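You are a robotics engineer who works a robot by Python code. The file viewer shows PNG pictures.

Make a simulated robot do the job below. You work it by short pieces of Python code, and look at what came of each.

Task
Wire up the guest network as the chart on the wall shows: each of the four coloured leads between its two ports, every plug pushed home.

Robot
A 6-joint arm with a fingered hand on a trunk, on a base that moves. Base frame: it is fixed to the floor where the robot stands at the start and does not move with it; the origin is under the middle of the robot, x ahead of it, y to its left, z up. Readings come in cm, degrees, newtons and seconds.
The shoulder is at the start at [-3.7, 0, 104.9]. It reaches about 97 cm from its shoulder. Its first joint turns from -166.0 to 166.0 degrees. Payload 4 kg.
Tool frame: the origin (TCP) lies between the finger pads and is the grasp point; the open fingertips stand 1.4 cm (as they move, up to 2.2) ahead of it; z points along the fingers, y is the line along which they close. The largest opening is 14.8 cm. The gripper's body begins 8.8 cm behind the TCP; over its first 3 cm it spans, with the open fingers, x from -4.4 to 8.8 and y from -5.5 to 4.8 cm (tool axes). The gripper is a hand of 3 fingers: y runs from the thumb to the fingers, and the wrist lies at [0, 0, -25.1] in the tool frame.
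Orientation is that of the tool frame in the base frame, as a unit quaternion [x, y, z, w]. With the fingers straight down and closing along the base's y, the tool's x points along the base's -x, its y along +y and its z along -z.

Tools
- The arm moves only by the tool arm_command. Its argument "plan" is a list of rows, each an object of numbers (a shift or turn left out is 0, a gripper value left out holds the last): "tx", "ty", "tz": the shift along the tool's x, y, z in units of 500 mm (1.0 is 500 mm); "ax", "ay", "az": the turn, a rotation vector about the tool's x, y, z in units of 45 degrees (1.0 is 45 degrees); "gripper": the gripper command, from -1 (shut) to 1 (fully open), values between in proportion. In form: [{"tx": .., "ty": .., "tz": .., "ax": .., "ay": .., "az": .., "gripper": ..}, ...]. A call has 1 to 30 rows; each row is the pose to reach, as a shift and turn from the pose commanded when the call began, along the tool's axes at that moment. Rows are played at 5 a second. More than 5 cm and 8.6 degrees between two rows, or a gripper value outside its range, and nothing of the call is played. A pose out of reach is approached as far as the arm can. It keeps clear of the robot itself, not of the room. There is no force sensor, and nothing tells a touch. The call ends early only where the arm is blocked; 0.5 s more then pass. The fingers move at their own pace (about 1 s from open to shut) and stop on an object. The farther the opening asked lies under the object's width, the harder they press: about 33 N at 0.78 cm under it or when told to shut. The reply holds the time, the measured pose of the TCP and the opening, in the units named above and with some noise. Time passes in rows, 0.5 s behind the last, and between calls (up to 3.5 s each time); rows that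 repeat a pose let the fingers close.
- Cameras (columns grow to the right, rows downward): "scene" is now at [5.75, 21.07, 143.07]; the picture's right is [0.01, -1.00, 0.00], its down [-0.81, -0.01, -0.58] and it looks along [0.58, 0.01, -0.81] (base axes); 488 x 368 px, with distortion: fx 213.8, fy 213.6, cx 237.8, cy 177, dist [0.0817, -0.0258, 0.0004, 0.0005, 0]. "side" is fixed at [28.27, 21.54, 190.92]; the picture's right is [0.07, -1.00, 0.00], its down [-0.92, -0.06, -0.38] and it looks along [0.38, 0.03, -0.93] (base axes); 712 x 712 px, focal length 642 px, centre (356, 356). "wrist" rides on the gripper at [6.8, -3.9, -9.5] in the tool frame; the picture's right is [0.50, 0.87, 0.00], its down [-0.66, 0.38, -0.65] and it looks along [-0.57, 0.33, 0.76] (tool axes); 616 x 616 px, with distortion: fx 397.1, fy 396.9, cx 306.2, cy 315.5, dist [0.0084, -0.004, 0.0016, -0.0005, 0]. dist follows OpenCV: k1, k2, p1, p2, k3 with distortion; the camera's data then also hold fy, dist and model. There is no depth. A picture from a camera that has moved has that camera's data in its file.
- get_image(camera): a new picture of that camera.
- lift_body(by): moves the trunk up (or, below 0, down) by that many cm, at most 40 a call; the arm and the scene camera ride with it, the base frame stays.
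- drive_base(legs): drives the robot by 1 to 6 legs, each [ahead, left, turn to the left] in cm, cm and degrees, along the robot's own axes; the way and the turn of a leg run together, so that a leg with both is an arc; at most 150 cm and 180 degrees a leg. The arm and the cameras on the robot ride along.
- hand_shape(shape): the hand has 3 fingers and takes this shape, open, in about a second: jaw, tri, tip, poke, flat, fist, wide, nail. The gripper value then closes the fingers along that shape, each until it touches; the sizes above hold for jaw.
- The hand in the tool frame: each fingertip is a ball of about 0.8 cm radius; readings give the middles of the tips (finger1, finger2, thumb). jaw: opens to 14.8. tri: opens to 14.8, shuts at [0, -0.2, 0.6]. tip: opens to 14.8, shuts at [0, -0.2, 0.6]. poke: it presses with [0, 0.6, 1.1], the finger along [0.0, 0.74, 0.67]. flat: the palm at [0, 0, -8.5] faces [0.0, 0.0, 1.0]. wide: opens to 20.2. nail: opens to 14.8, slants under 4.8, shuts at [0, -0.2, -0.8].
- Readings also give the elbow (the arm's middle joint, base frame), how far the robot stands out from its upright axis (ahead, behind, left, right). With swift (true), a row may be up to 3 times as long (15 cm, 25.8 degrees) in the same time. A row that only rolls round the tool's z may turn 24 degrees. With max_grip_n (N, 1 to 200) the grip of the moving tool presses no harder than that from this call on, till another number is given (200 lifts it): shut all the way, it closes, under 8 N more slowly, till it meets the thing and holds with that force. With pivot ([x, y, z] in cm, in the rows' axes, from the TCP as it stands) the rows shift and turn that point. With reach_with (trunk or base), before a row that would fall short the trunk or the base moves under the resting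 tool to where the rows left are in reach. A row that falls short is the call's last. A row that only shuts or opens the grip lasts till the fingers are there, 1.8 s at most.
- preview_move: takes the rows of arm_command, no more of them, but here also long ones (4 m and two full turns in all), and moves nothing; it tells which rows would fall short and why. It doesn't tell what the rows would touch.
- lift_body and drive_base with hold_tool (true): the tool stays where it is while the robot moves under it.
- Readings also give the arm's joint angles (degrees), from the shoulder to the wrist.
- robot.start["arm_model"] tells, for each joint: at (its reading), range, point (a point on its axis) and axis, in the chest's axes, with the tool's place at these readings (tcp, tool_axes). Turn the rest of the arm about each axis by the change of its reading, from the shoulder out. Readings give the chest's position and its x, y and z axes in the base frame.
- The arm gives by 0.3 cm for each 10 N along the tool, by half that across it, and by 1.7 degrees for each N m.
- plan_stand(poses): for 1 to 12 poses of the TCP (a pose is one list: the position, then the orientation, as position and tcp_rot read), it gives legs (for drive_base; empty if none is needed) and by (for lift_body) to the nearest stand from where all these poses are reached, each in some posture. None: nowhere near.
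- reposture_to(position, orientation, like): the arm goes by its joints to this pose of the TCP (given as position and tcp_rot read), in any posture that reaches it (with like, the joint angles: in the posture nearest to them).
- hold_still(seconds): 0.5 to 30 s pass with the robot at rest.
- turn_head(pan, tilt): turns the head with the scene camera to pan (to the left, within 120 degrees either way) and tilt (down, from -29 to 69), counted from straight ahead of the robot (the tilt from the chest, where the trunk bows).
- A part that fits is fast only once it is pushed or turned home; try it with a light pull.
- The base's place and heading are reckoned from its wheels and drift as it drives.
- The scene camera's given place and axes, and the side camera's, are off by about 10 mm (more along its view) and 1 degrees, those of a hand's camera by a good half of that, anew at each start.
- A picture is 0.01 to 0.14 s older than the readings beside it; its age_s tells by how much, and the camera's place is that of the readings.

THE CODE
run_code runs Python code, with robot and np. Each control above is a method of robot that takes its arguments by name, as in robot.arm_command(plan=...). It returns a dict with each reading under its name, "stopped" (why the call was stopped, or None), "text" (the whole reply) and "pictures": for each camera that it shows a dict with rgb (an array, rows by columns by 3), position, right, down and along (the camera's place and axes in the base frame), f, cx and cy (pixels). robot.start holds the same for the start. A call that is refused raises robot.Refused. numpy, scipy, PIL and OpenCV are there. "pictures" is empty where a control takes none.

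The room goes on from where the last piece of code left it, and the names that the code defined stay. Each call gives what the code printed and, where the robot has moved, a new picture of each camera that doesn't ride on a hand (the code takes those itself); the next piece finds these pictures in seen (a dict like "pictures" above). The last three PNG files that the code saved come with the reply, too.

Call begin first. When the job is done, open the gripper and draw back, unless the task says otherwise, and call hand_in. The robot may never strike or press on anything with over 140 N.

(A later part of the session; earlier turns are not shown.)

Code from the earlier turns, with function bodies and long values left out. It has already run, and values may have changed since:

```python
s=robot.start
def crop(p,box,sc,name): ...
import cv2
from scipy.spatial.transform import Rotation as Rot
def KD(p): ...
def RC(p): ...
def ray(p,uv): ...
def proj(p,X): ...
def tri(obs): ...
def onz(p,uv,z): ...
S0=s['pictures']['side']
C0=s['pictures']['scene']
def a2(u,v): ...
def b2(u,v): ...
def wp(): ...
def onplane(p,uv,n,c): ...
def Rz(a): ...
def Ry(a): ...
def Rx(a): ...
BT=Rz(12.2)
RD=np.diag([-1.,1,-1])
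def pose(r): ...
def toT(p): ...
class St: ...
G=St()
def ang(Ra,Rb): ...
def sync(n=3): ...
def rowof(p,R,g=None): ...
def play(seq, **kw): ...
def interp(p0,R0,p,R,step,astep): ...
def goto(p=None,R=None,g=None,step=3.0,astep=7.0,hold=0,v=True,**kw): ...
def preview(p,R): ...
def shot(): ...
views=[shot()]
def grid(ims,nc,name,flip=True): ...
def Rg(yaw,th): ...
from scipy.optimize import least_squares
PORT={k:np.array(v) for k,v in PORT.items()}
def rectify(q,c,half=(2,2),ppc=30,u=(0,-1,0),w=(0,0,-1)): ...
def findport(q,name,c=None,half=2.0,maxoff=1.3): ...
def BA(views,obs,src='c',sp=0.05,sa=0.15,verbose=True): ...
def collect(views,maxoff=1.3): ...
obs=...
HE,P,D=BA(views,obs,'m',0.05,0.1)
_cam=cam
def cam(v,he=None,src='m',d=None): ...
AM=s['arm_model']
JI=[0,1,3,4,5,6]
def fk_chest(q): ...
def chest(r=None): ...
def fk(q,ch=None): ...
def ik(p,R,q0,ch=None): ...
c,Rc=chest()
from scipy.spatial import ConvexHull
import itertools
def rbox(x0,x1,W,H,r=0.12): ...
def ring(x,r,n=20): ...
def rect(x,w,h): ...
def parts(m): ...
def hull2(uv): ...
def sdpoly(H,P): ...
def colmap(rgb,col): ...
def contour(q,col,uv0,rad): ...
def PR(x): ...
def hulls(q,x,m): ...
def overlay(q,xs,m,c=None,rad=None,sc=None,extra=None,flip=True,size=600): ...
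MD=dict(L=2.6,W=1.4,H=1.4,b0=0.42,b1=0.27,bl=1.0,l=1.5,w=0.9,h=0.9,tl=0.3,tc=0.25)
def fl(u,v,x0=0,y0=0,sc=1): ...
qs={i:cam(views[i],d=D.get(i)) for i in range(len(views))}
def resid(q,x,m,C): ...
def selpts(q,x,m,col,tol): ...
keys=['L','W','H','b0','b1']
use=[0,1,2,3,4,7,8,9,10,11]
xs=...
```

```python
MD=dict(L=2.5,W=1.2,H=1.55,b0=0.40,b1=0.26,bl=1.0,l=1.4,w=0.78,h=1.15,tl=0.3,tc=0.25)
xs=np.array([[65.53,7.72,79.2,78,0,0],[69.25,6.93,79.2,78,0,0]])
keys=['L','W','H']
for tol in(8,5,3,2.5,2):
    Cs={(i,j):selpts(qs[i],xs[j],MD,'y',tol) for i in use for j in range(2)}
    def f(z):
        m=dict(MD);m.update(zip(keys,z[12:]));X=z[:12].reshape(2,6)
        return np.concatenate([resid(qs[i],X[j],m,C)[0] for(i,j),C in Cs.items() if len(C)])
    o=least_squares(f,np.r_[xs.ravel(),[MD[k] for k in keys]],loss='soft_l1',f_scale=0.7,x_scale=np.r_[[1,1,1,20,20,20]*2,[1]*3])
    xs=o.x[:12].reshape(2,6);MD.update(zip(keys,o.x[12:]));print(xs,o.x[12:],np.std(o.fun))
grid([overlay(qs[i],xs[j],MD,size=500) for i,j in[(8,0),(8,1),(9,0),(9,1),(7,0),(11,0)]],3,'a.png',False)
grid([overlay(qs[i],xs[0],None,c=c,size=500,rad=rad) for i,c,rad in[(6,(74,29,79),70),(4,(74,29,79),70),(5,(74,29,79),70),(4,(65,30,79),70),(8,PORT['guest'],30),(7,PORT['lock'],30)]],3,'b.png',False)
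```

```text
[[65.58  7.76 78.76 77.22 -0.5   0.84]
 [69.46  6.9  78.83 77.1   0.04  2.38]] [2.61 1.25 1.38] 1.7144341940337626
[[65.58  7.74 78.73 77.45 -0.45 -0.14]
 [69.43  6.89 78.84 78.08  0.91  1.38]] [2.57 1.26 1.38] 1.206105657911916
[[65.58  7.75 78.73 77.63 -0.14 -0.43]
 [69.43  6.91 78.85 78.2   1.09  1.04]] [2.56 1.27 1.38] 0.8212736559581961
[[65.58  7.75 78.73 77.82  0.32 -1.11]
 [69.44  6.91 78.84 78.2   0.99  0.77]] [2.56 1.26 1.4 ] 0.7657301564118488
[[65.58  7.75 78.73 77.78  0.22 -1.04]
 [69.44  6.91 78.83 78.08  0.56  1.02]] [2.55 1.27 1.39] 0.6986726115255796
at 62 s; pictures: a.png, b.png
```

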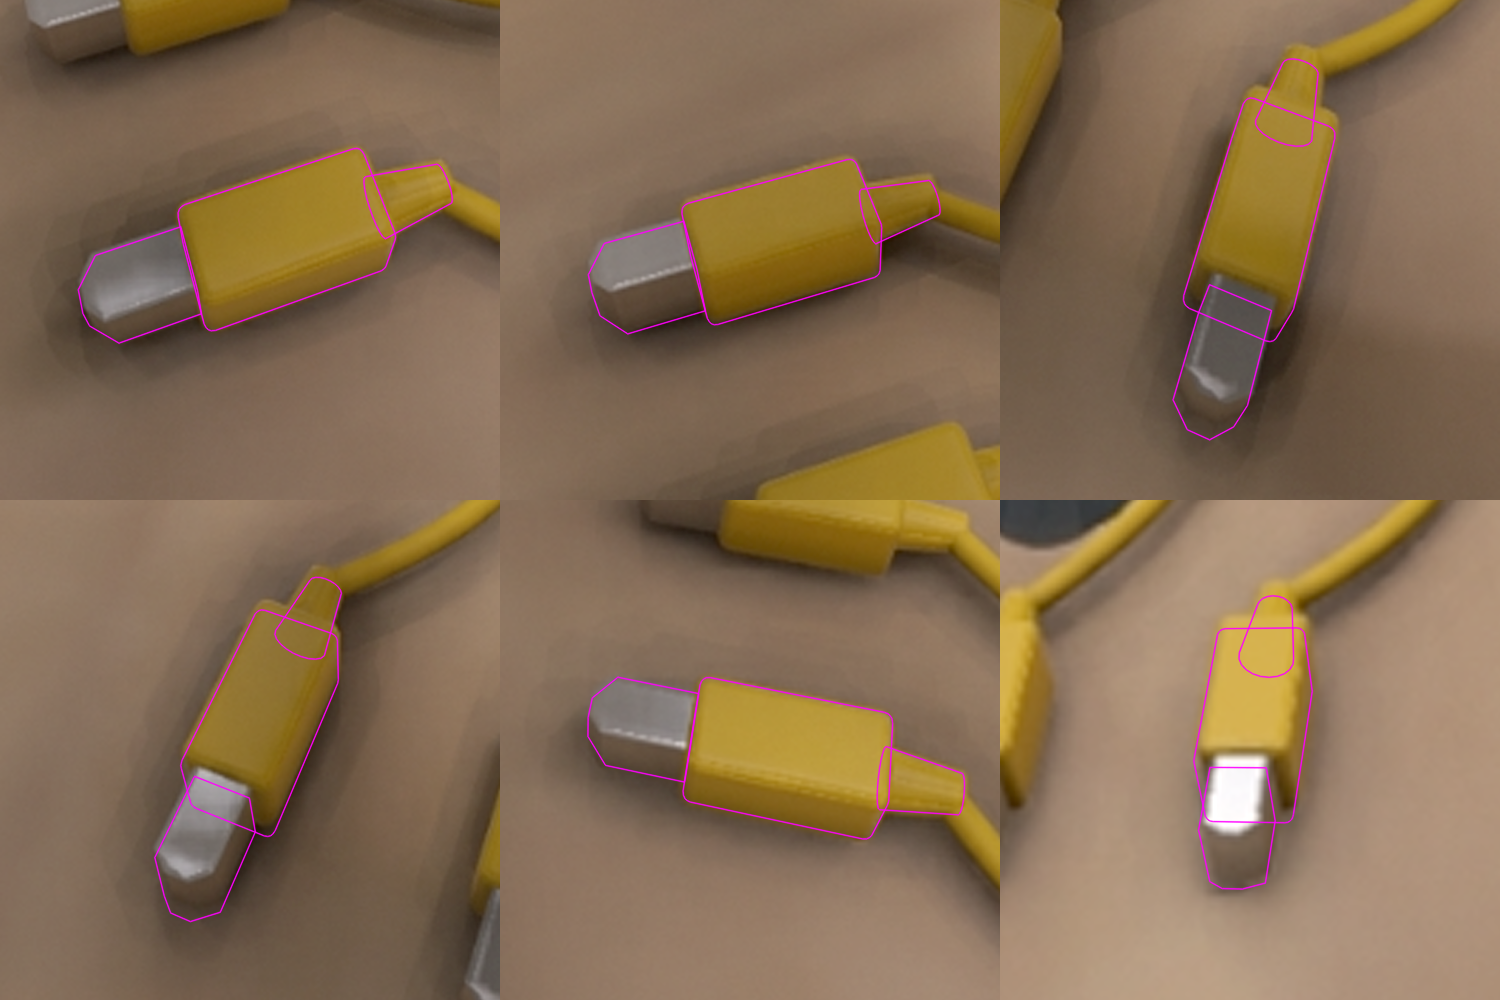

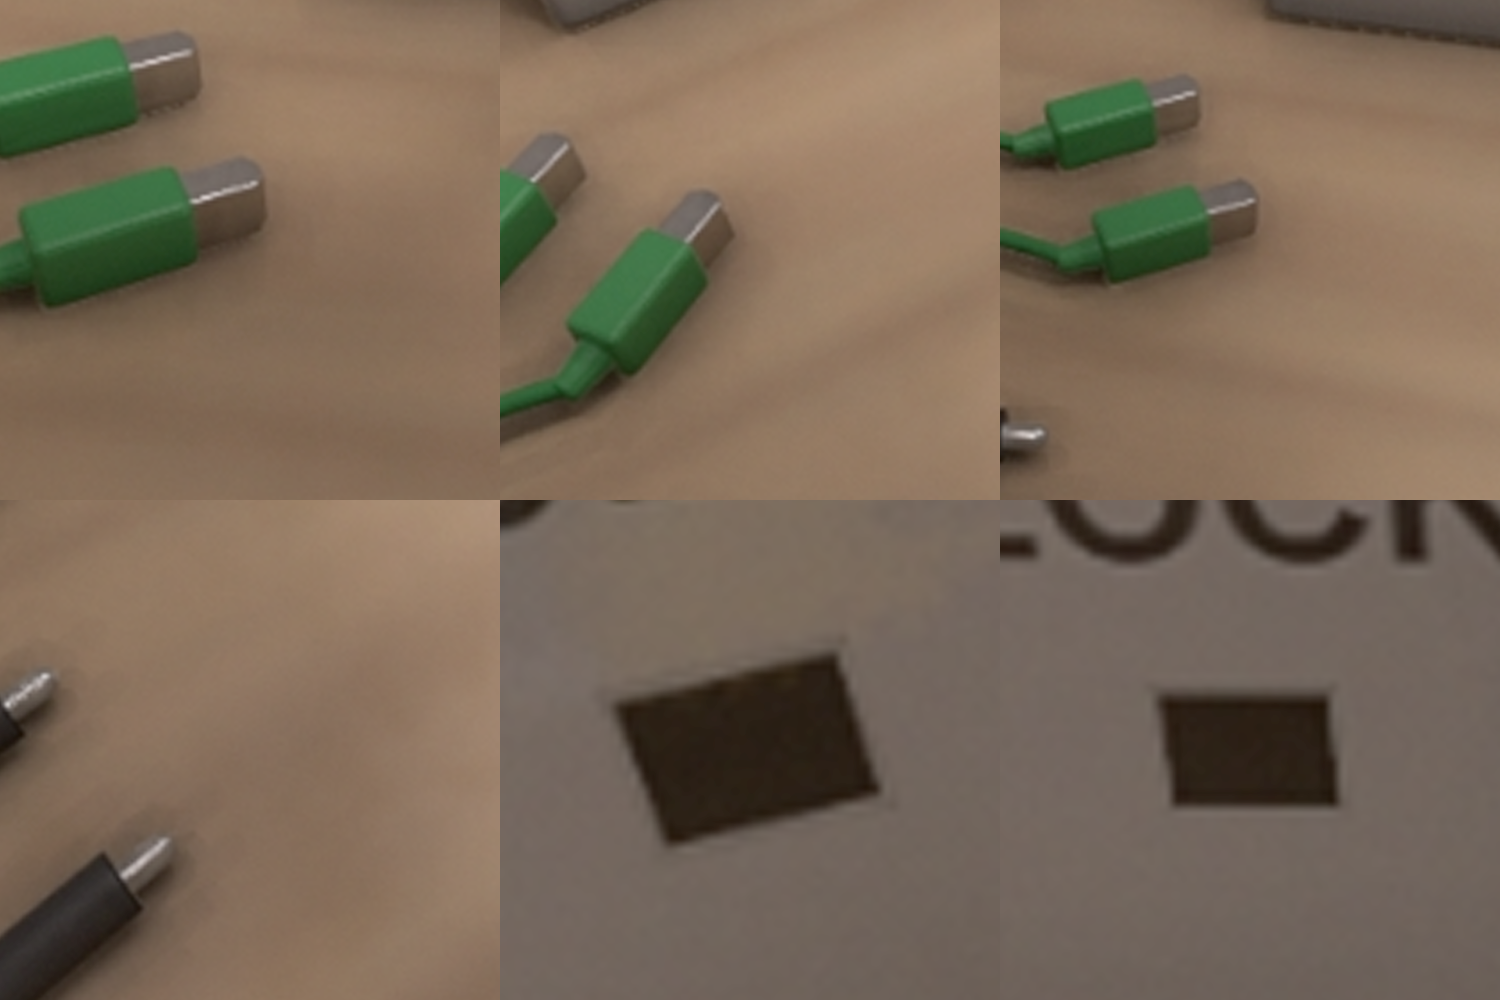

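```python
goto((60,12,90),Rg(60,0))
print(robot.lift_body(by=10)['text'])
rr=robot.drive_base(legs=[[6,0,0]]); print(rr['text']); sync(1); print(G.p)
V=[]
for p,R in [((64,14,92),Rz(-30)@RD),((63,9,83),Rz(-30)@RD),((58,7,82.5),Rz(-40)@RD),((64,11,82.5),Rz(-80)@RD),((66,16,82.5),Rz(-130)@RD),((66,9,83),Rz(-130)@RD)]:
    goto(p,R,hold=2); V.append(shot())
grid(V,3,'a.png')
```

```text
at [60.08 11.86 90.18] err [ 0.08 -0.14  0.18] ang 0.37 w 14.69 q [2.3, 21.2, 0.0, 99.2, 0.4, 49.1, -2.9]
t: 65.5
position: [56.0, 24.18, 99.86]
tcp_rot: [0.628, 0.778, -0.001, 0.002]
grip_width: 14.69
shape: jaw
fingertips: [[7.1, 4.09, 0.56], [-7.06, 4.12, 0.63], [-0.04, -8.16, 0.59]]
joint angles: [2.3, 23.5, 0.0, 104.4, 0.0, 46.3, -2.5]
elbow: [28.49, 19.65, 146.09]
trunk travel left (down, up): [-30.0, 1.7]
robot x, y, heading: [9.04, 16.07, 11.7]
stands out: [52.9, 26.0, 33.4, 26.0]
chest position: [4.41, 15.46, 115.41]
chest axes: [[0.9735, 0.2067, -0.0978], [-0.2076, 0.9782, 0.0], [0.0957, 0.0203, 0.9952]]
head pan, tilt: [0.5, 54.5]
t: 66.8
position: [62.29, 25.61, 100.01]
tcp_rot: [0.629, 0.778, -0.001, 0.001]
grip_width: 14.69
shape: jaw
fingertips: [[7.1, 4.09, 0.56], [-7.06, 4.12, 0.63], [-0.04, -8.16, 0.59]]
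joint angles: [2.3, 23.4, 0.0, 104.3, 0.1, 46.4, -2.5]
elbow: [34.55, 21.46, 146.2]
trunk travel left (down, up): [-30.0, 1.7]
robot x, y, heading: [14.97, 17.69, 11.9]
stands out: [53.2, 26.0, 33.4, 26.0]
chest position: [10.6, 16.85, 115.66]
chest axes: [[0.9735, 0.2055, -0.0999], [-0.2066, 0.9784, 0.0], [0.0978, 0.0206, 0.995]]
head pan, tilt: [0.5, 54.5]
[ 66.07  11.82 100.06]
at [64.18 14.01 91.93] err [ 0.18  0.01 -0.07] ang 0.12 w 14.69 q [-0.2, 29.7, 0.0, 110.6, -0.3, 34.0, -59.9]
at [62.89  8.95 83.01] err [-0.11 -0.05  0.01] ang 0.18 w 14.69 q [6.0, 40.4, 0.0, 111.3, 1.3, 22.6, -67.5]
at [57.96  7.09 82.6 ] err [-0.04  0.09  0.1 ] ang 0.25 w 14.69 q [9.2, 38.0, 0.0, 120.5, 3.2, 15.8, -62.4]
at [64.09 11.05 82.39] err [ 0.09  0.05 -0.11] ang 0.45 w 14.69 q [3.3, 41.7, 0.0, 109.3, 0.8, 22.9, -14.2]
at [65.99 16.06 82.47] err [-0.01  0.06 -0.03] ang 0.34 w 14.69 q [-2.7, 43.2, 0.0, 105.3, -0.8, 25.7, 42.8]
at [66.05  9.11 83.05] err [0.05 0.11 0.05] ang 0.23 w 14.69 q [5.4, 42.7, 0.0, 105.0, 1.2, 26.6, 33.4]
at 77 s; pictures: scene, side, a.png
```

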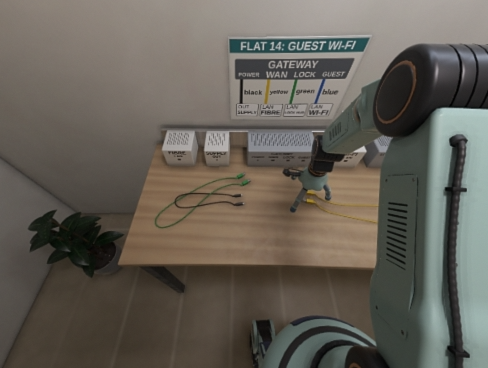

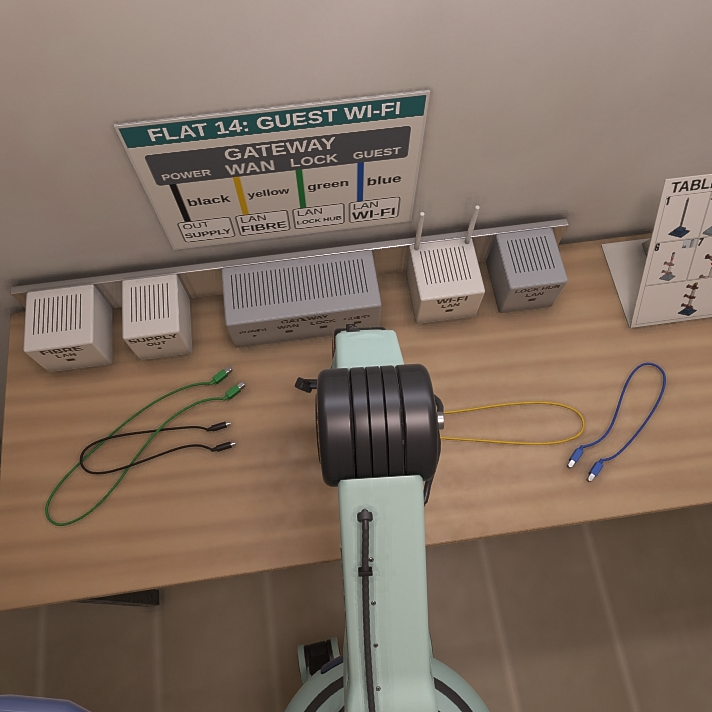

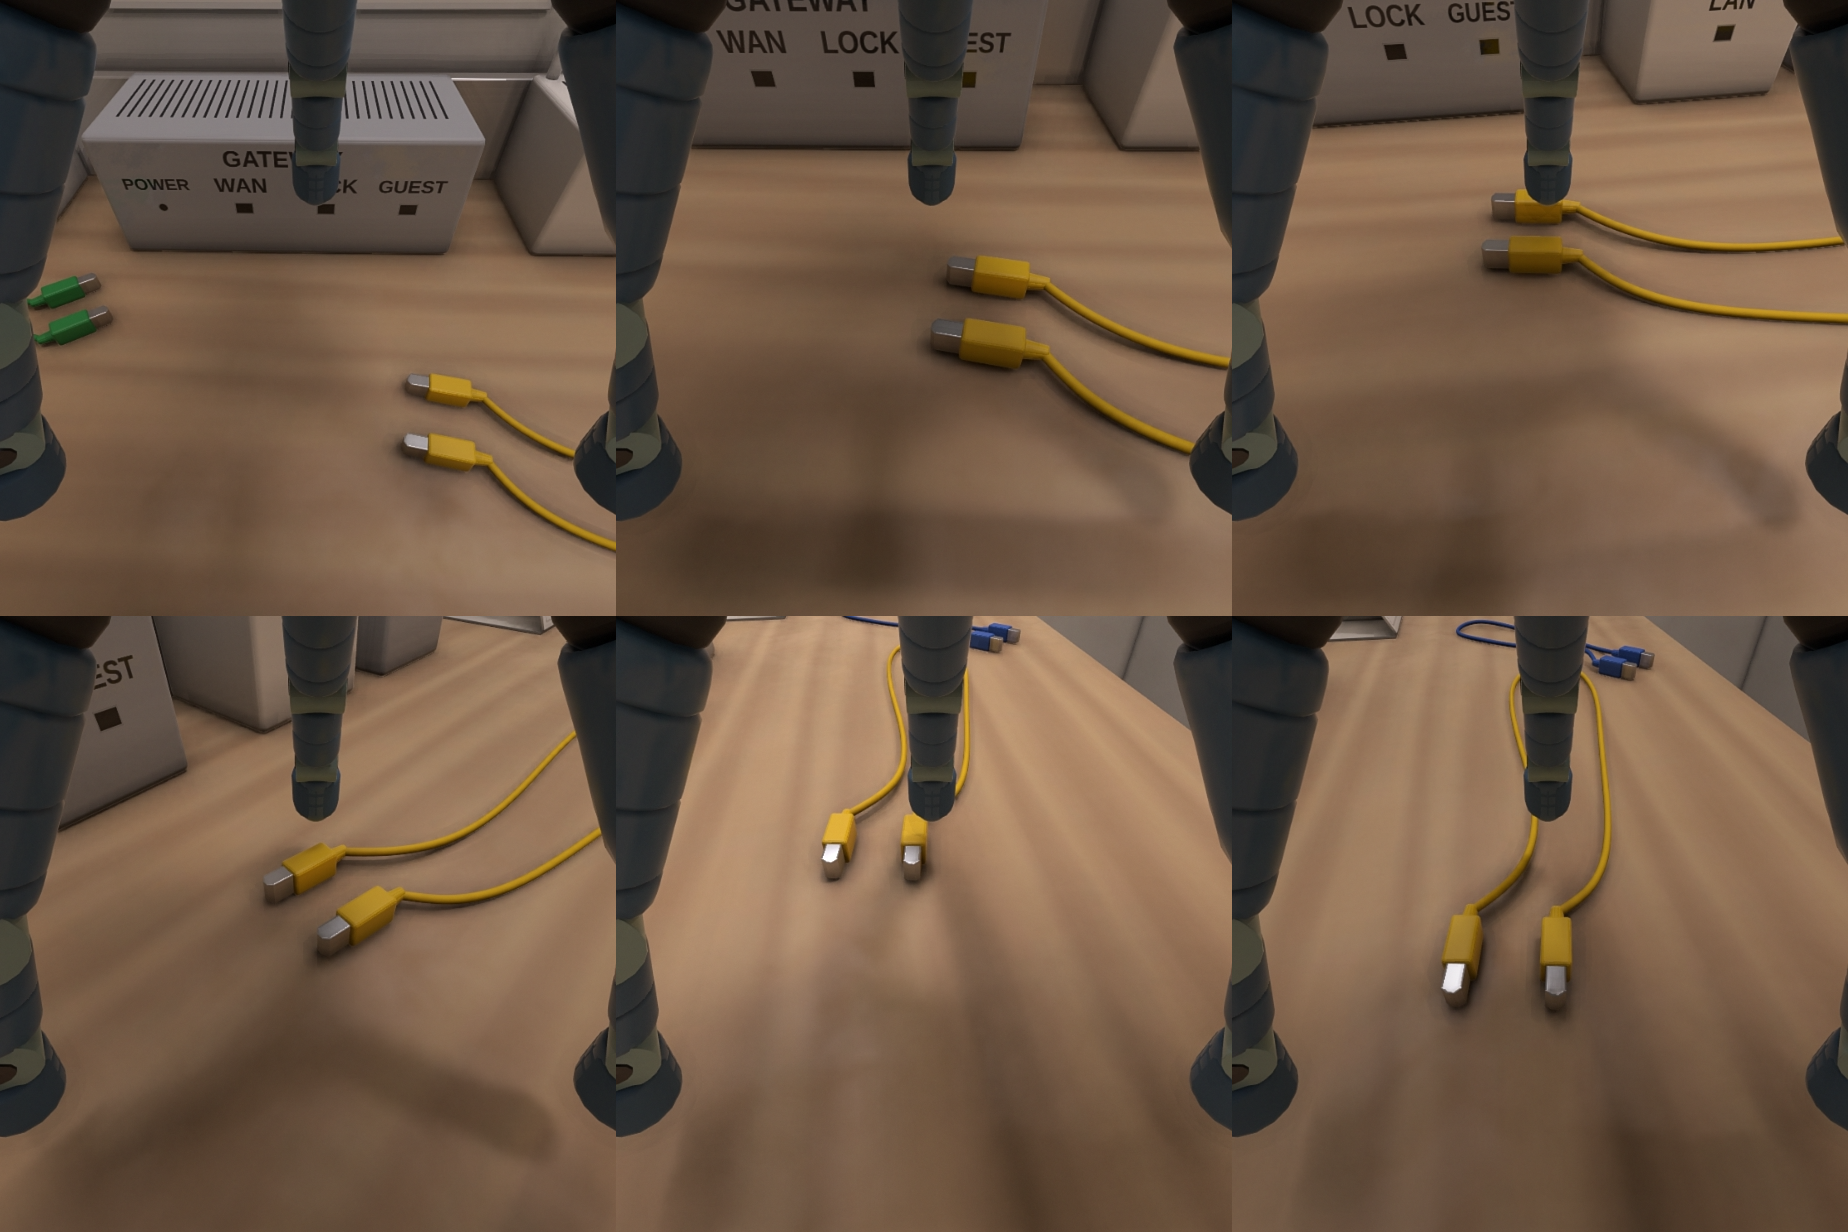

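```python
for i,v in enumerate(V):
    for k in PORT:
        f_=findport(cam(v),k,half=1.8)
        if f_: print(i,k,f_[1]-PORT[k],f_[2:])
qv=[cam(v) for v in V]; use=range(6)
MD=dict(L=2.5,W=1.2,H=1.55,b0=0.40,b1=0.26,bl=1.0,l=1.4,w=0.78,h=1.15,tl=0.3,tc=0.2)
xs=np.array([[65.53,7.72,79.0,78,0,0],[69.35,6.93,79.0,78,0,0]]); dd=np.zeros((6,2))
def sh(q,d):
    q=dict(q);q['cx']+=d[0];q['cy']+=d[1];return q
for tol in(10,6,4,2.5,2):
    Cs={(i,j):selpts(sh(qv[i],dd[i]),xs[j],MD,'y',tol) for i in use for j in range(2) if (i,j) not in[(2,1),(4,0)]}
    def f(z):
        m=dict(MD);m.update(zip(keys,z[12:15]));X=z[:12].reshape(2,6);d=z[15:].reshape(-1,2)
        return np.concatenate([resid(sh(qv[i],d[i]),X[j],m,C)[0] for(i,j),C in Cs.items() if len(C)]+[d.ravel()*1.0])
    o=least_squares(f,np.r_[xs.ravel(),[MD[k] for k in keys],dd.ravel()],loss='soft_l1',f_scale=0.7,x_scale=np.r_[[1,1,1,20,20,20]*2,[1]*3,[20]*12])
    xs=o.x[:12].reshape(2,6);MD.update(zip(keys,o.x[12:15]));dd=o.x[15:].reshape(-1,2);print(xs,o.x[12:],np.std(o.fun))
grid([overlay(sh(qv[i],dd[i]),xs[j],MD,size=500) for i,j in[(1,0),(2,0),(3,0),(4,1),(5,0),(5,1)]],3,'a.png',False)
```

```text
0 guest [ 0.   -0.02  0.06] (np.float64(1.3333333333333333), np.float64(0.9333333333333333))
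0 wan [ 0.   -0.1   0.06] (np.float64(1.3), np.float64(0.9333333333333333))
0 power [ 0.   -0.13  0.05] (np.float64(0.6333333333333333), np.float64(0.6666666666666666))
1 lock [-0.   -0.03 -0.12] (np.float64(1.3), np.float64(0.9))
1 wan [-0.   -0.03 -0.13] (np.float64(1.3), np.float64(0.9333333333333333))
2 wifi [-0.   -0.03 -0.14] (np.float64(1.3666666666666667), np.float64(0.9666666666666667))
2 guest [ 0.   -0.05 -0.09] (np.float64(1.3333333333333333), np.float64(0.9))
2 lock [-0.   -0.07 -0.09] (np.float64(1.3), np.float64(0.9))
3 guest [ 0.    0.04 -0.07] (np.float64(1.3), np.float64(0.9))
[[65.11  8.09 79.39 76.32 -1.84  0.95]
 [68.77  7.31 79.45 75.48 -2.78 -4.71]] [ 2.73  1.17  1.4   2.42  7.15  0.09  0.51 -2.43 -1.62 12.14 -1.95  9.45 -3.76 13.83  0.7 ] 2.1217929345874884
[[65.35  7.7  79.03 77.97  0.03 -1.15]
 [69.16  6.88 79.06 77.86  0.14 -2.47]] [ 2.49  1.22  1.42  1.57  3.56  1.69 -0.16  0.74 -0.09  5.54 -0.55  2.55 -2.87  5.35 -1.73] 1.502052025268244
[[65.39  7.69 78.98 78.06 -0.01 -1.22]
 [69.22  6.86 79.02 78.76  1.21 -0.91]] [ 2.49  1.22  1.42  1.61  3.05  1.44 -0.42  0.3  -0.    4.72 -0.47  1.48 -2.79  4.26 -1.68] 0.7272421770402986
[[65.42  7.68 78.96 78.11  0.   -1.29]
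 [69.25  6.85 78.99 78.7   1.12 -0.88]] [ 2.5   1.23  1.42  1.59  2.76  1.52 -0.59  0.4  -0.    4.32 -0.53  0.96 -2.68  3.62 -1.55] 0.6421437630735003
[[65.44  7.68 78.93 78.11 -0.11 -1.34]
 [69.28  6.84 78.97 78.68  1.03 -0.92]] [ 2.49  1.23  1.42  1.35  2.57  1.36 -0.58  0.43  0.08  3.89 -0.37  0.58 -2.23  3.17 -1.28] 0.5817257539980826
at 77 s; pictures: a.png
```

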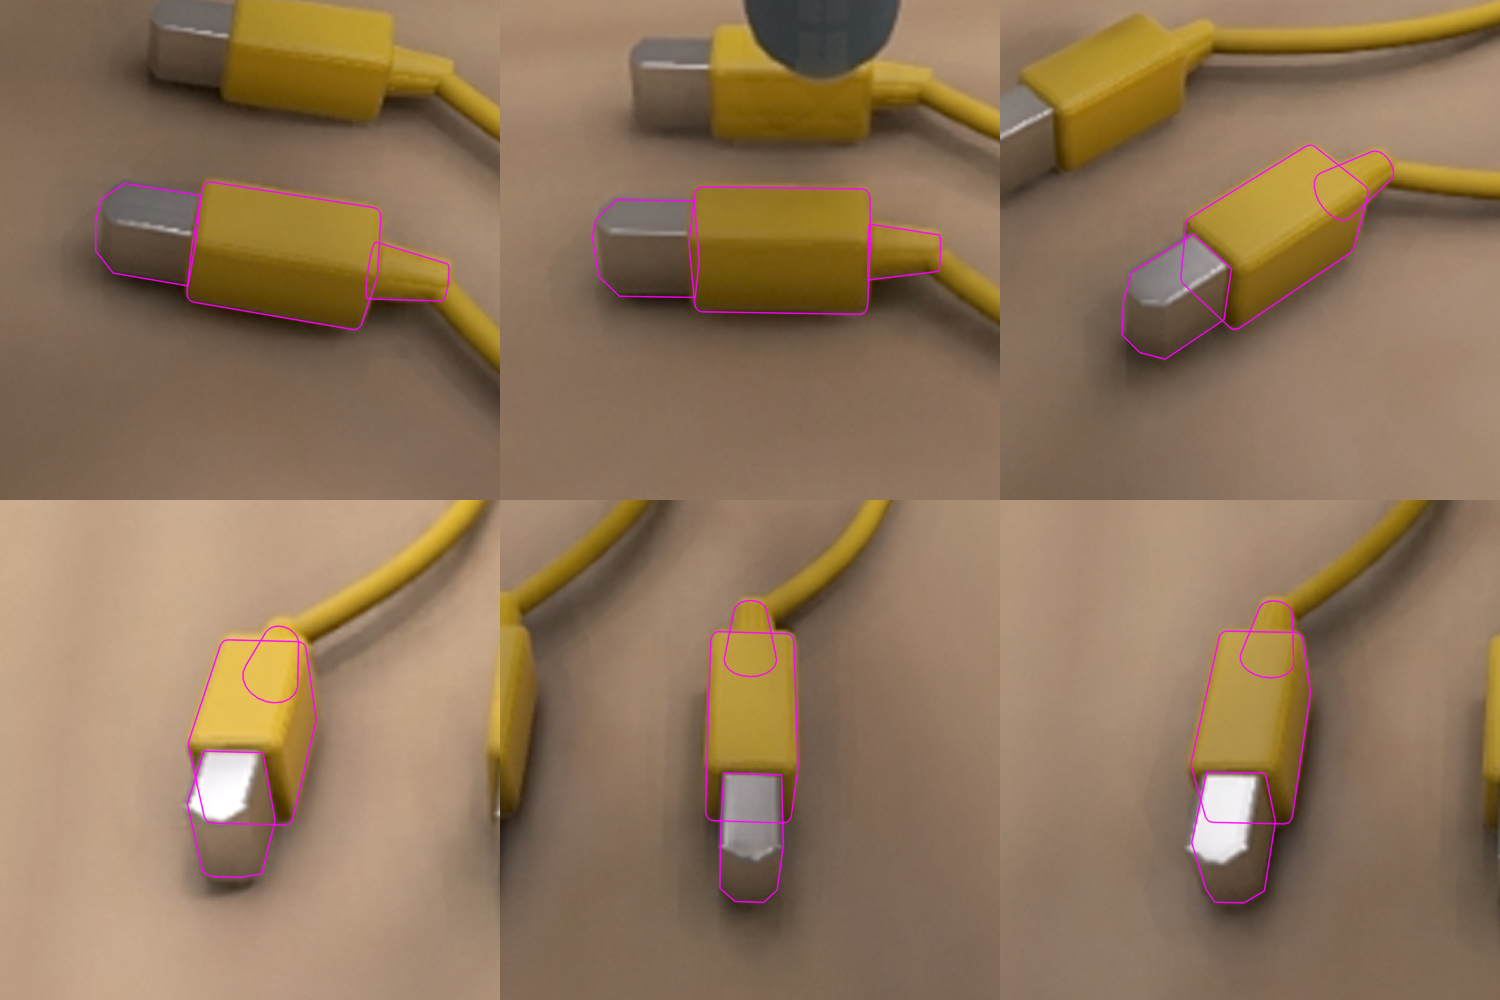

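```python
MD.update(L=2.55,W=1.3,H=1.5)
def g_r(r): return float(np.clip(2*(2*(r-0.8))/14.8-1,-1,1))
def tips(r=None):
    r=r or G.last; p,R=pose(r); return p+np.array(r['fingertips'])@R.T
goto((60,17,85),Rg(0,0),g=g_r(3),hold=2)
goto((60,17,80.6),step=1.5)
for z in np.arange(80.2,79.05,-0.15):
    r=goto((60,17,z),v=False,hold=1); print('%.2f'%z,pose(r)[0],tips()[:,2],np.array(r['fingertips'])[:,2],r['grip_width'])
    if pose(r)[0][2]-z>0.4: break
goto((60,17,84))
```

```text
at [60.16 16.98 85.  ] err [ 0.16 -0.02  0.  ] ang 0.22 w 5.73 q [-4.1, 35.6, 0.0, 117.8, -1.2, 20.9, 64.8]
at [60.1  17.11 80.48] err [ 0.1   0.11 -0.12] ang 0.22 w 4.56 q [-4.2, 42.0, 0.0, 116.4, -1.7, 16.0, 65.4]
80.20 [59.98 17.09 80.04] [79.56 79.46 79.43] [0.47 0.58 0.62] 4.56
80.05 [60.08 17.1  79.92] [79.44 79.34 79.31] [0.47 0.58 0.62] 4.56
79.90 [60.07 16.99 79.84] [79.36 79.26 79.23] [0.47 0.58 0.62] 4.56
79.75 [60.12 17.06 79.72] [79.24 79.14 79.11] [0.47 0.58 0.62] 4.56
79.60 [60.05 16.94 79.57] [79.09 78.99 78.96] [0.47 0.58 0.62] 4.56
79.45 [60.19 17.14 79.51] [79.03 79.01 78.89] [0.47 0.5  0.62] 4.57
79.30 [60.2  17.13 79.53] [78.93 78.93 78.9 ] [0.61 0.6  0.62] 4.47
79.15 [60.14 17.16 79.5 ] [78.99 78.98 78.87] [0.51 0.53 0.62] 4.6
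at [59.96 16.96 84.08] err [-0.04 -0.04  0.08] ang 0.11 w 4.14 q [-4.0, 36.6, 0.0, 118.0, -1.2, 19.6, 64.8]
at 86 s; pictures: scene, side
```

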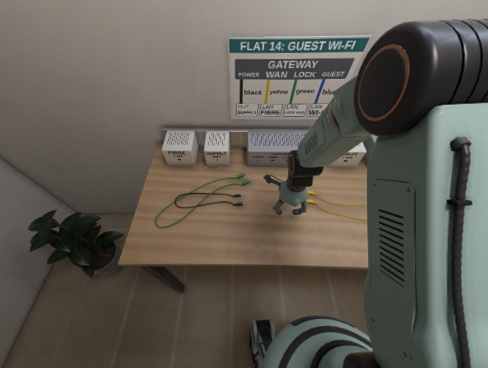

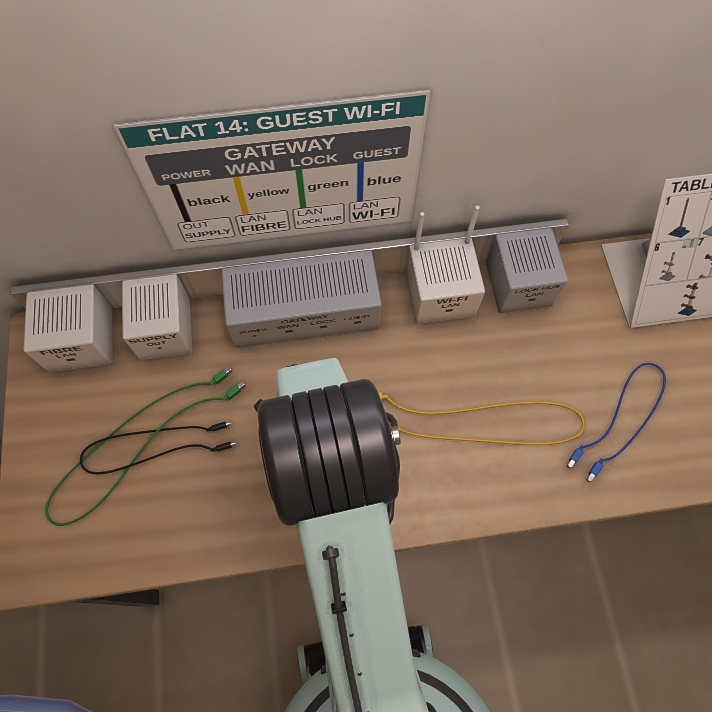

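```python
ZT=78.15
def f2(r): return np.array([-0.866*r,0.5*r,0.58])
def flip(x,side,R=None,pre=0.15,r=3.0,drag=1.7,pics=True,s0=0.25):
    # side=+1: roll toward the plug's left, -1: toward its right
    d=Rz(x[3])@[1,0,0]; u=Rz(x[3])@[0,side,0]
    if R is None: R=Rz(np.degrees(np.arctan2(-u[1],-u[0]))-30)@RD
    c=np.array(x[:3])-1.27*d+s0*u; c[2]=ZT+1.5+0.8-pre
    goto(c-R@f2(r)+[0,0,3.5],R,g=g_r(r),hold=1,v=False)
    goto(c-R@f2(r)+[0,0,1.0],hold=2,step=1.5,v=False)
    e=tips()[1]-(c+[0,0,1.0]); print('tip err',e); e[2]=0
    out=[shot()]
    p=c-R@f2(r)-e
    goto(p,step=0.4,v=False); print('pressed',tips()[1]-c); out.append(shot())
    goto(p+u*drag/2,step=0.25,v=False); print('half',tips()[1]-c); out.append(shot())
    goto(p+u*drag,step=0.25,v=False); print('end',tips()[1]-c); out.append(shot())
    goto(G.p+[0,0,3],step=1,v=False); out.append(shot())
    if pics: grid([overlay(cam(v),x,None,c=c-[0,0,1],size=500,rad=130) for v in out],3,'a.png',False)
    return out
o1=flip(xs[0],+1)
```

```text
tip err [ 0.09  0.11 -0.05]
pressed [-0.06 -0.18  0.06]
half [-0.79  0.12  0.03]
end [-1.53  0.04 -0.01]
at 95 s; pictures: scene, side, a.png
```

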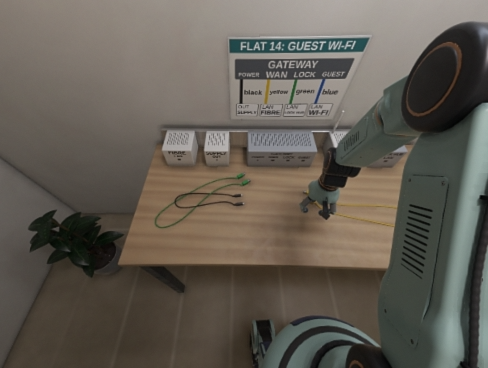

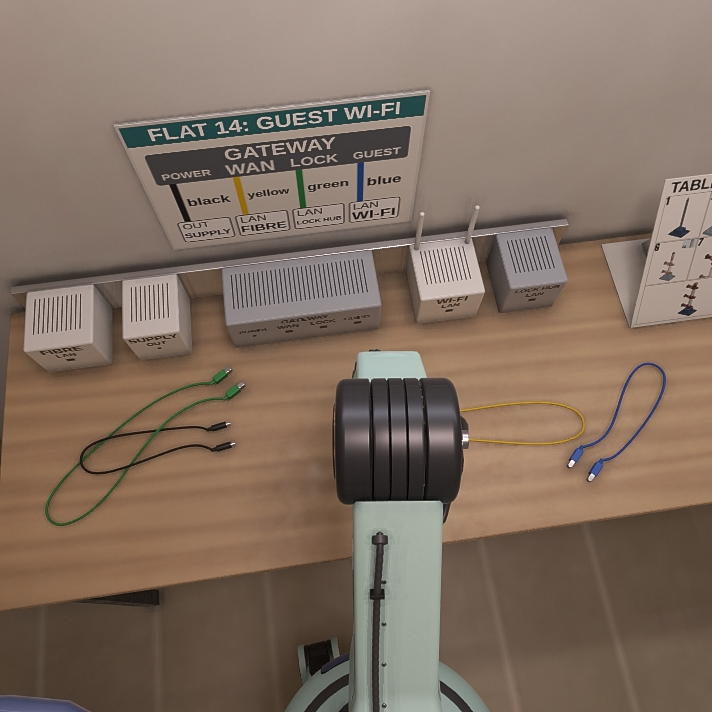

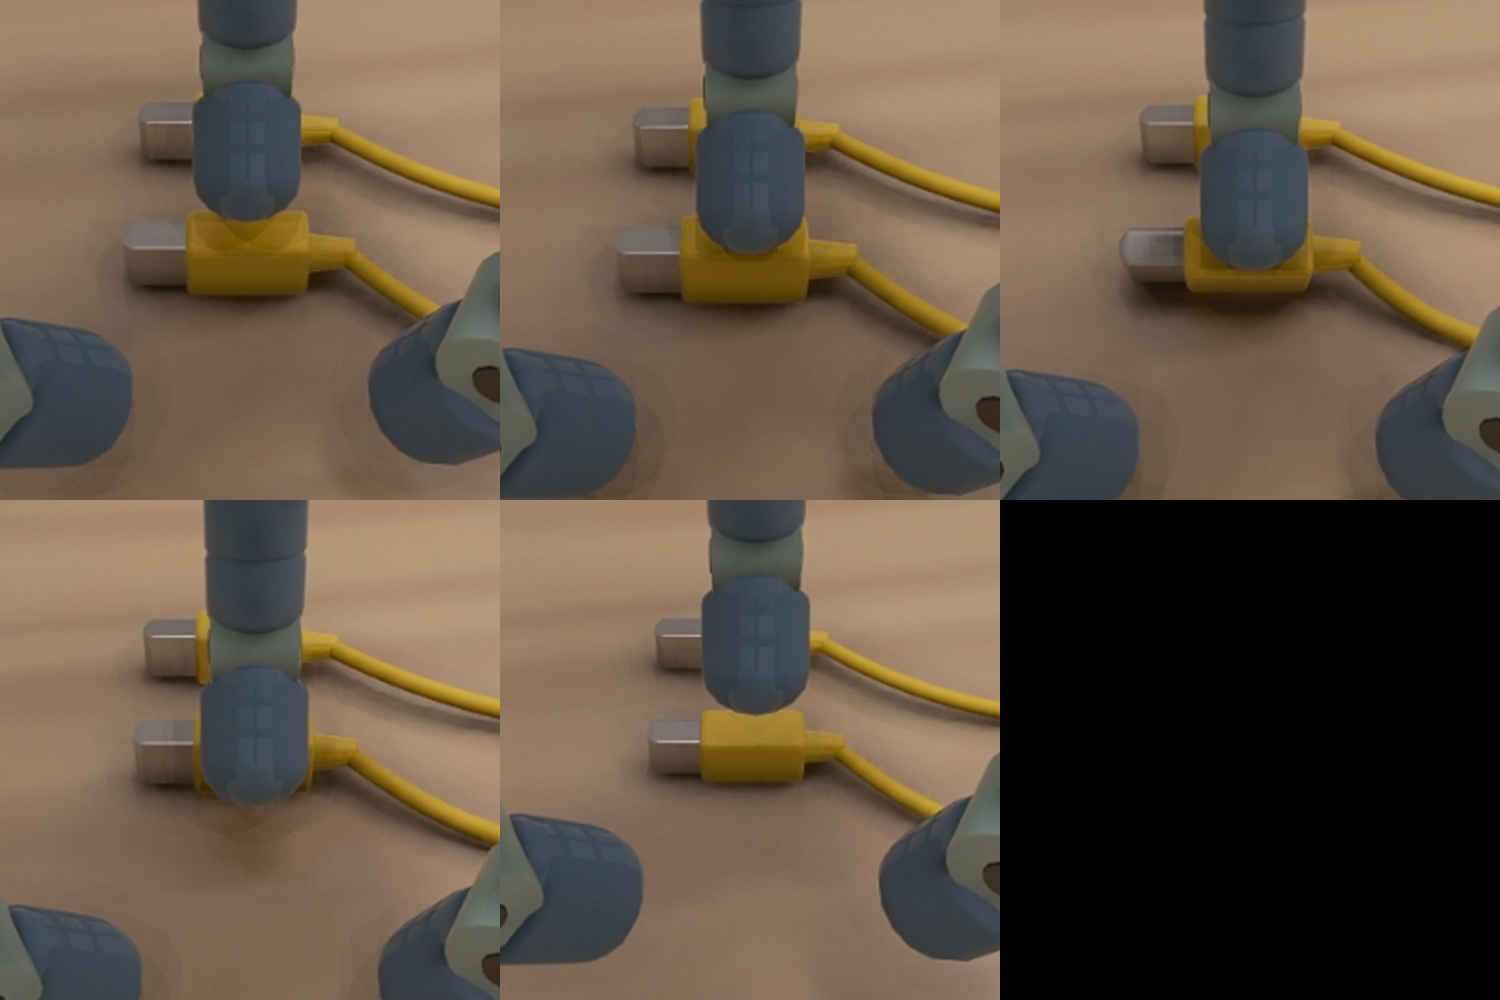

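```python
def flip(x,side,R=None,r=3.0,path=((0,2.1),(0.6,2.1),(1.1,2.0),(1.5,1.85),(1.9,1.85)),pics=True,s0=0.05,name='a.png'):
    d=Rz(x[3])@[1,0,0]; u=Rz(x[3])@[0,side,0]
    if R is None: R=Rz(np.degrees(np.arctan2(-u[1],-u[0]))-30)@RD
    c=np.array(x[:3])-1.27*d+s0*u; c[2]=ZT
    p=c-R@f2(r)
    goto(p+[0,0,5.5],R,g=g_r(r),hold=1,v=False)
    goto(p+[0,0,3.0],hold=2,step=1.5,v=False)
    print('tip err',tips()[1]-(c+[0,0,3.0])); out=[]
    for a,h in path:
        goto(p+a*u+[0,0,h],step=0.25,v=False); e=tips()[1]-c; print(a,h,'-> %.2f %.2f'%(e@u,e[2]))
        if pics: out.append(shot())
    goto(G.p+[0,0,3.5],step=1,v=False); out.append(shot())
    if pics: grid([overlay(cam(v),x,None,c=c+[0,0,1],size=500,rad=100) for v in out],3,name,False)
    return out
o1=flip(xs[0],+1)
```

```text
tip err [-0.07 -0.01  0.02]
0 2.1 -> -0.17 2.15
0.6 2.1 -> 0.47 2.04
1.1 2.0 -> 0.94 1.82
1.5 1.85 -> 1.46 1.80
1.9 1.85 -> 1.73 1.96
at 102 s; pictures: scene, side, a.png
```

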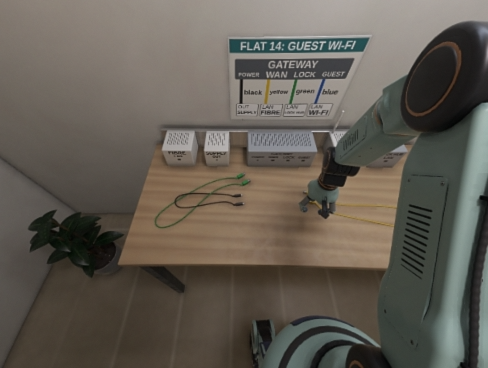

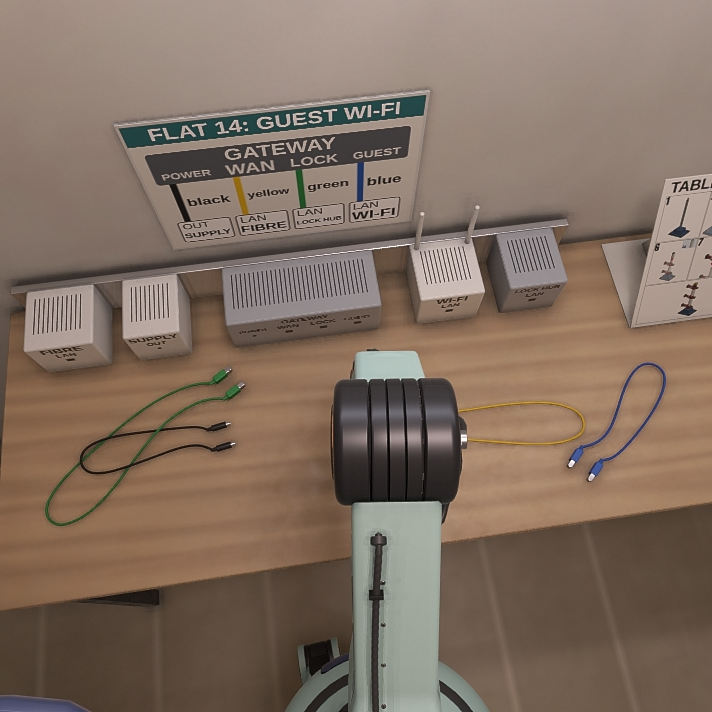

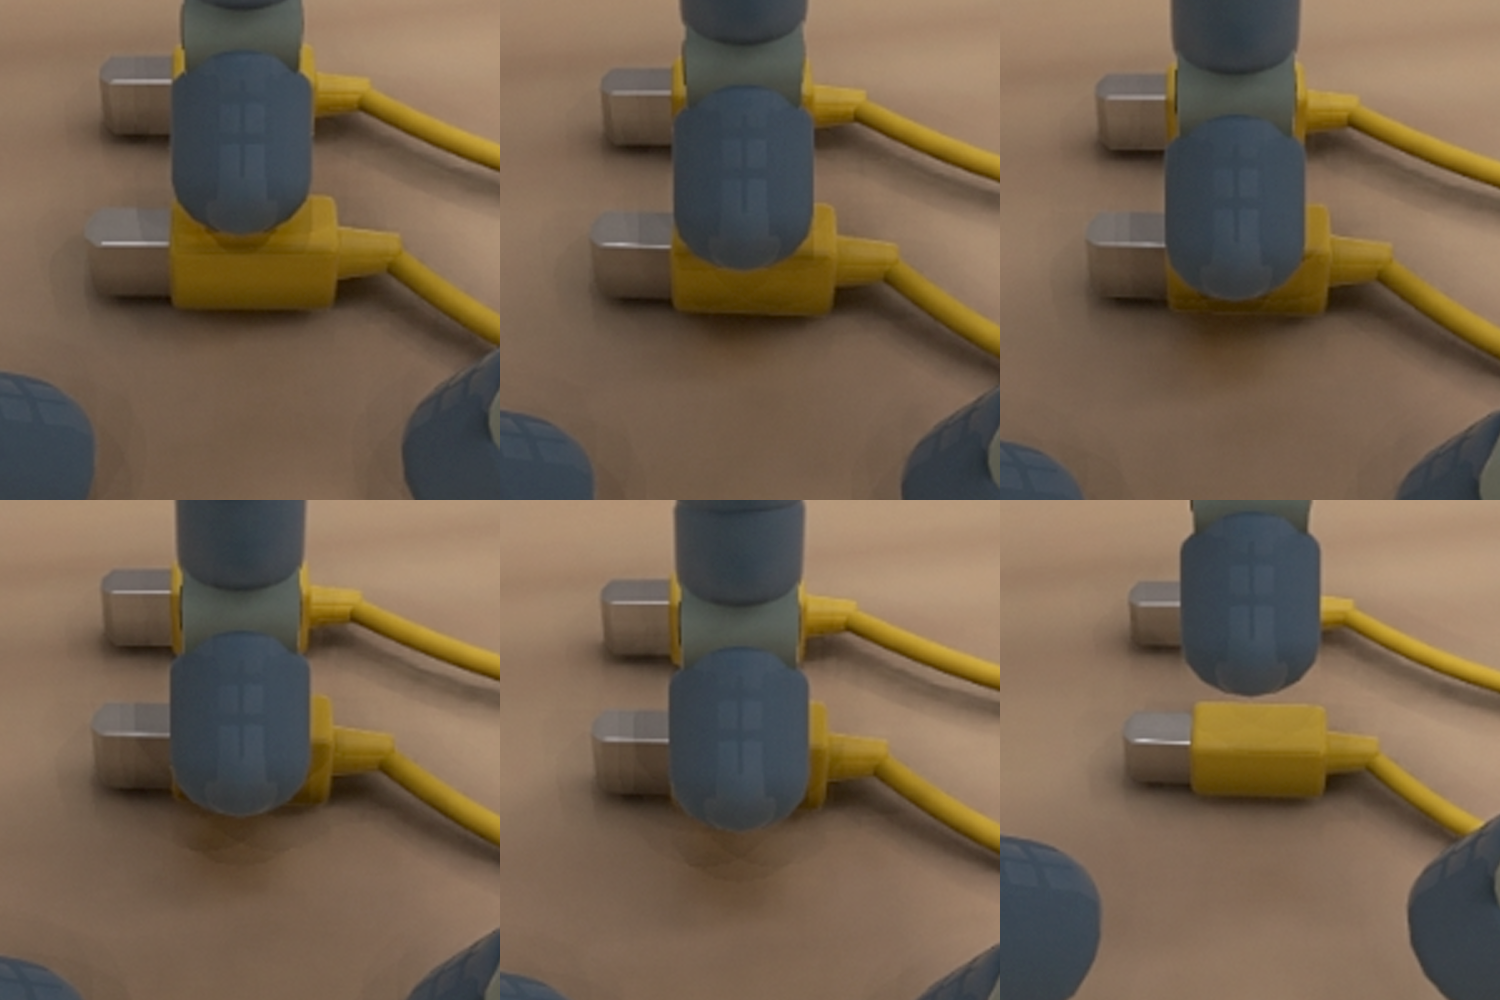

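```python
def fitplug(vs,x0,m,col,free=(0,1,3),tols=(10,6,4,2.5,2),vb=True):
    qs_=[cam(v) if 'pt' in v else v for v in vs]; x=np.array(x0,float); fr=list(free); sc=np.array([1,1,1,20,20,20.])[fr]
    for tol in tols:
        Cs=[selpts(q,x,m,col,tol) for q in qs_]
        def f(z):
            xx=x.copy();xx[fr]=z
            return np.concatenate([resid(q,xx,m,C)[0] for q,C in zip(qs_,Cs) if len(C)])
        o=least_squares(f,x[fr],loss='soft_l1',f_scale=0.7,x_scale=sc); x[fr]=o.x
    if vb: print('fit',x,'rms %.2f'%np.sqrt(np.mean(o.fun**2)),'n',len(o.fun))
    return x
xs[:,2]=ZT+0.75; xs[:,4:]=0
xs[0]=fitplug([o1[-1]],xs[0],MD,'y')
R=Rz(xs[0][3]-180-30)@RD
o1=flip(xs[0],+1,R=R,s0=0.15,path=((0,2.25),(0.3,2.2),(0.6,2.2),(0.9,2.15),(1.2,2.1),(1.5,2.0),(1.8,1.9),(2.1,1.9)))
```

```text
fit [65.54  7.49 78.9  75.95  0.    0.  ] rms 0.87 n 156
tip err [ 0.17  0.08 -0.09]
0 2.25 -> -0.03 2.30
0.3 2.2 -> 0.02 2.12
0.6 2.2 -> 0.54 2.20
0.9 2.15 -> 0.74 2.31
1.2 2.1 -> 1.05 2.30
1.5 2.0 -> 1.62 2.10
1.8 1.9 -> 1.55 1.86
2.1 1.9 -> 1.96 1.83
at 115 s; pictures: scene, side, a.png
```

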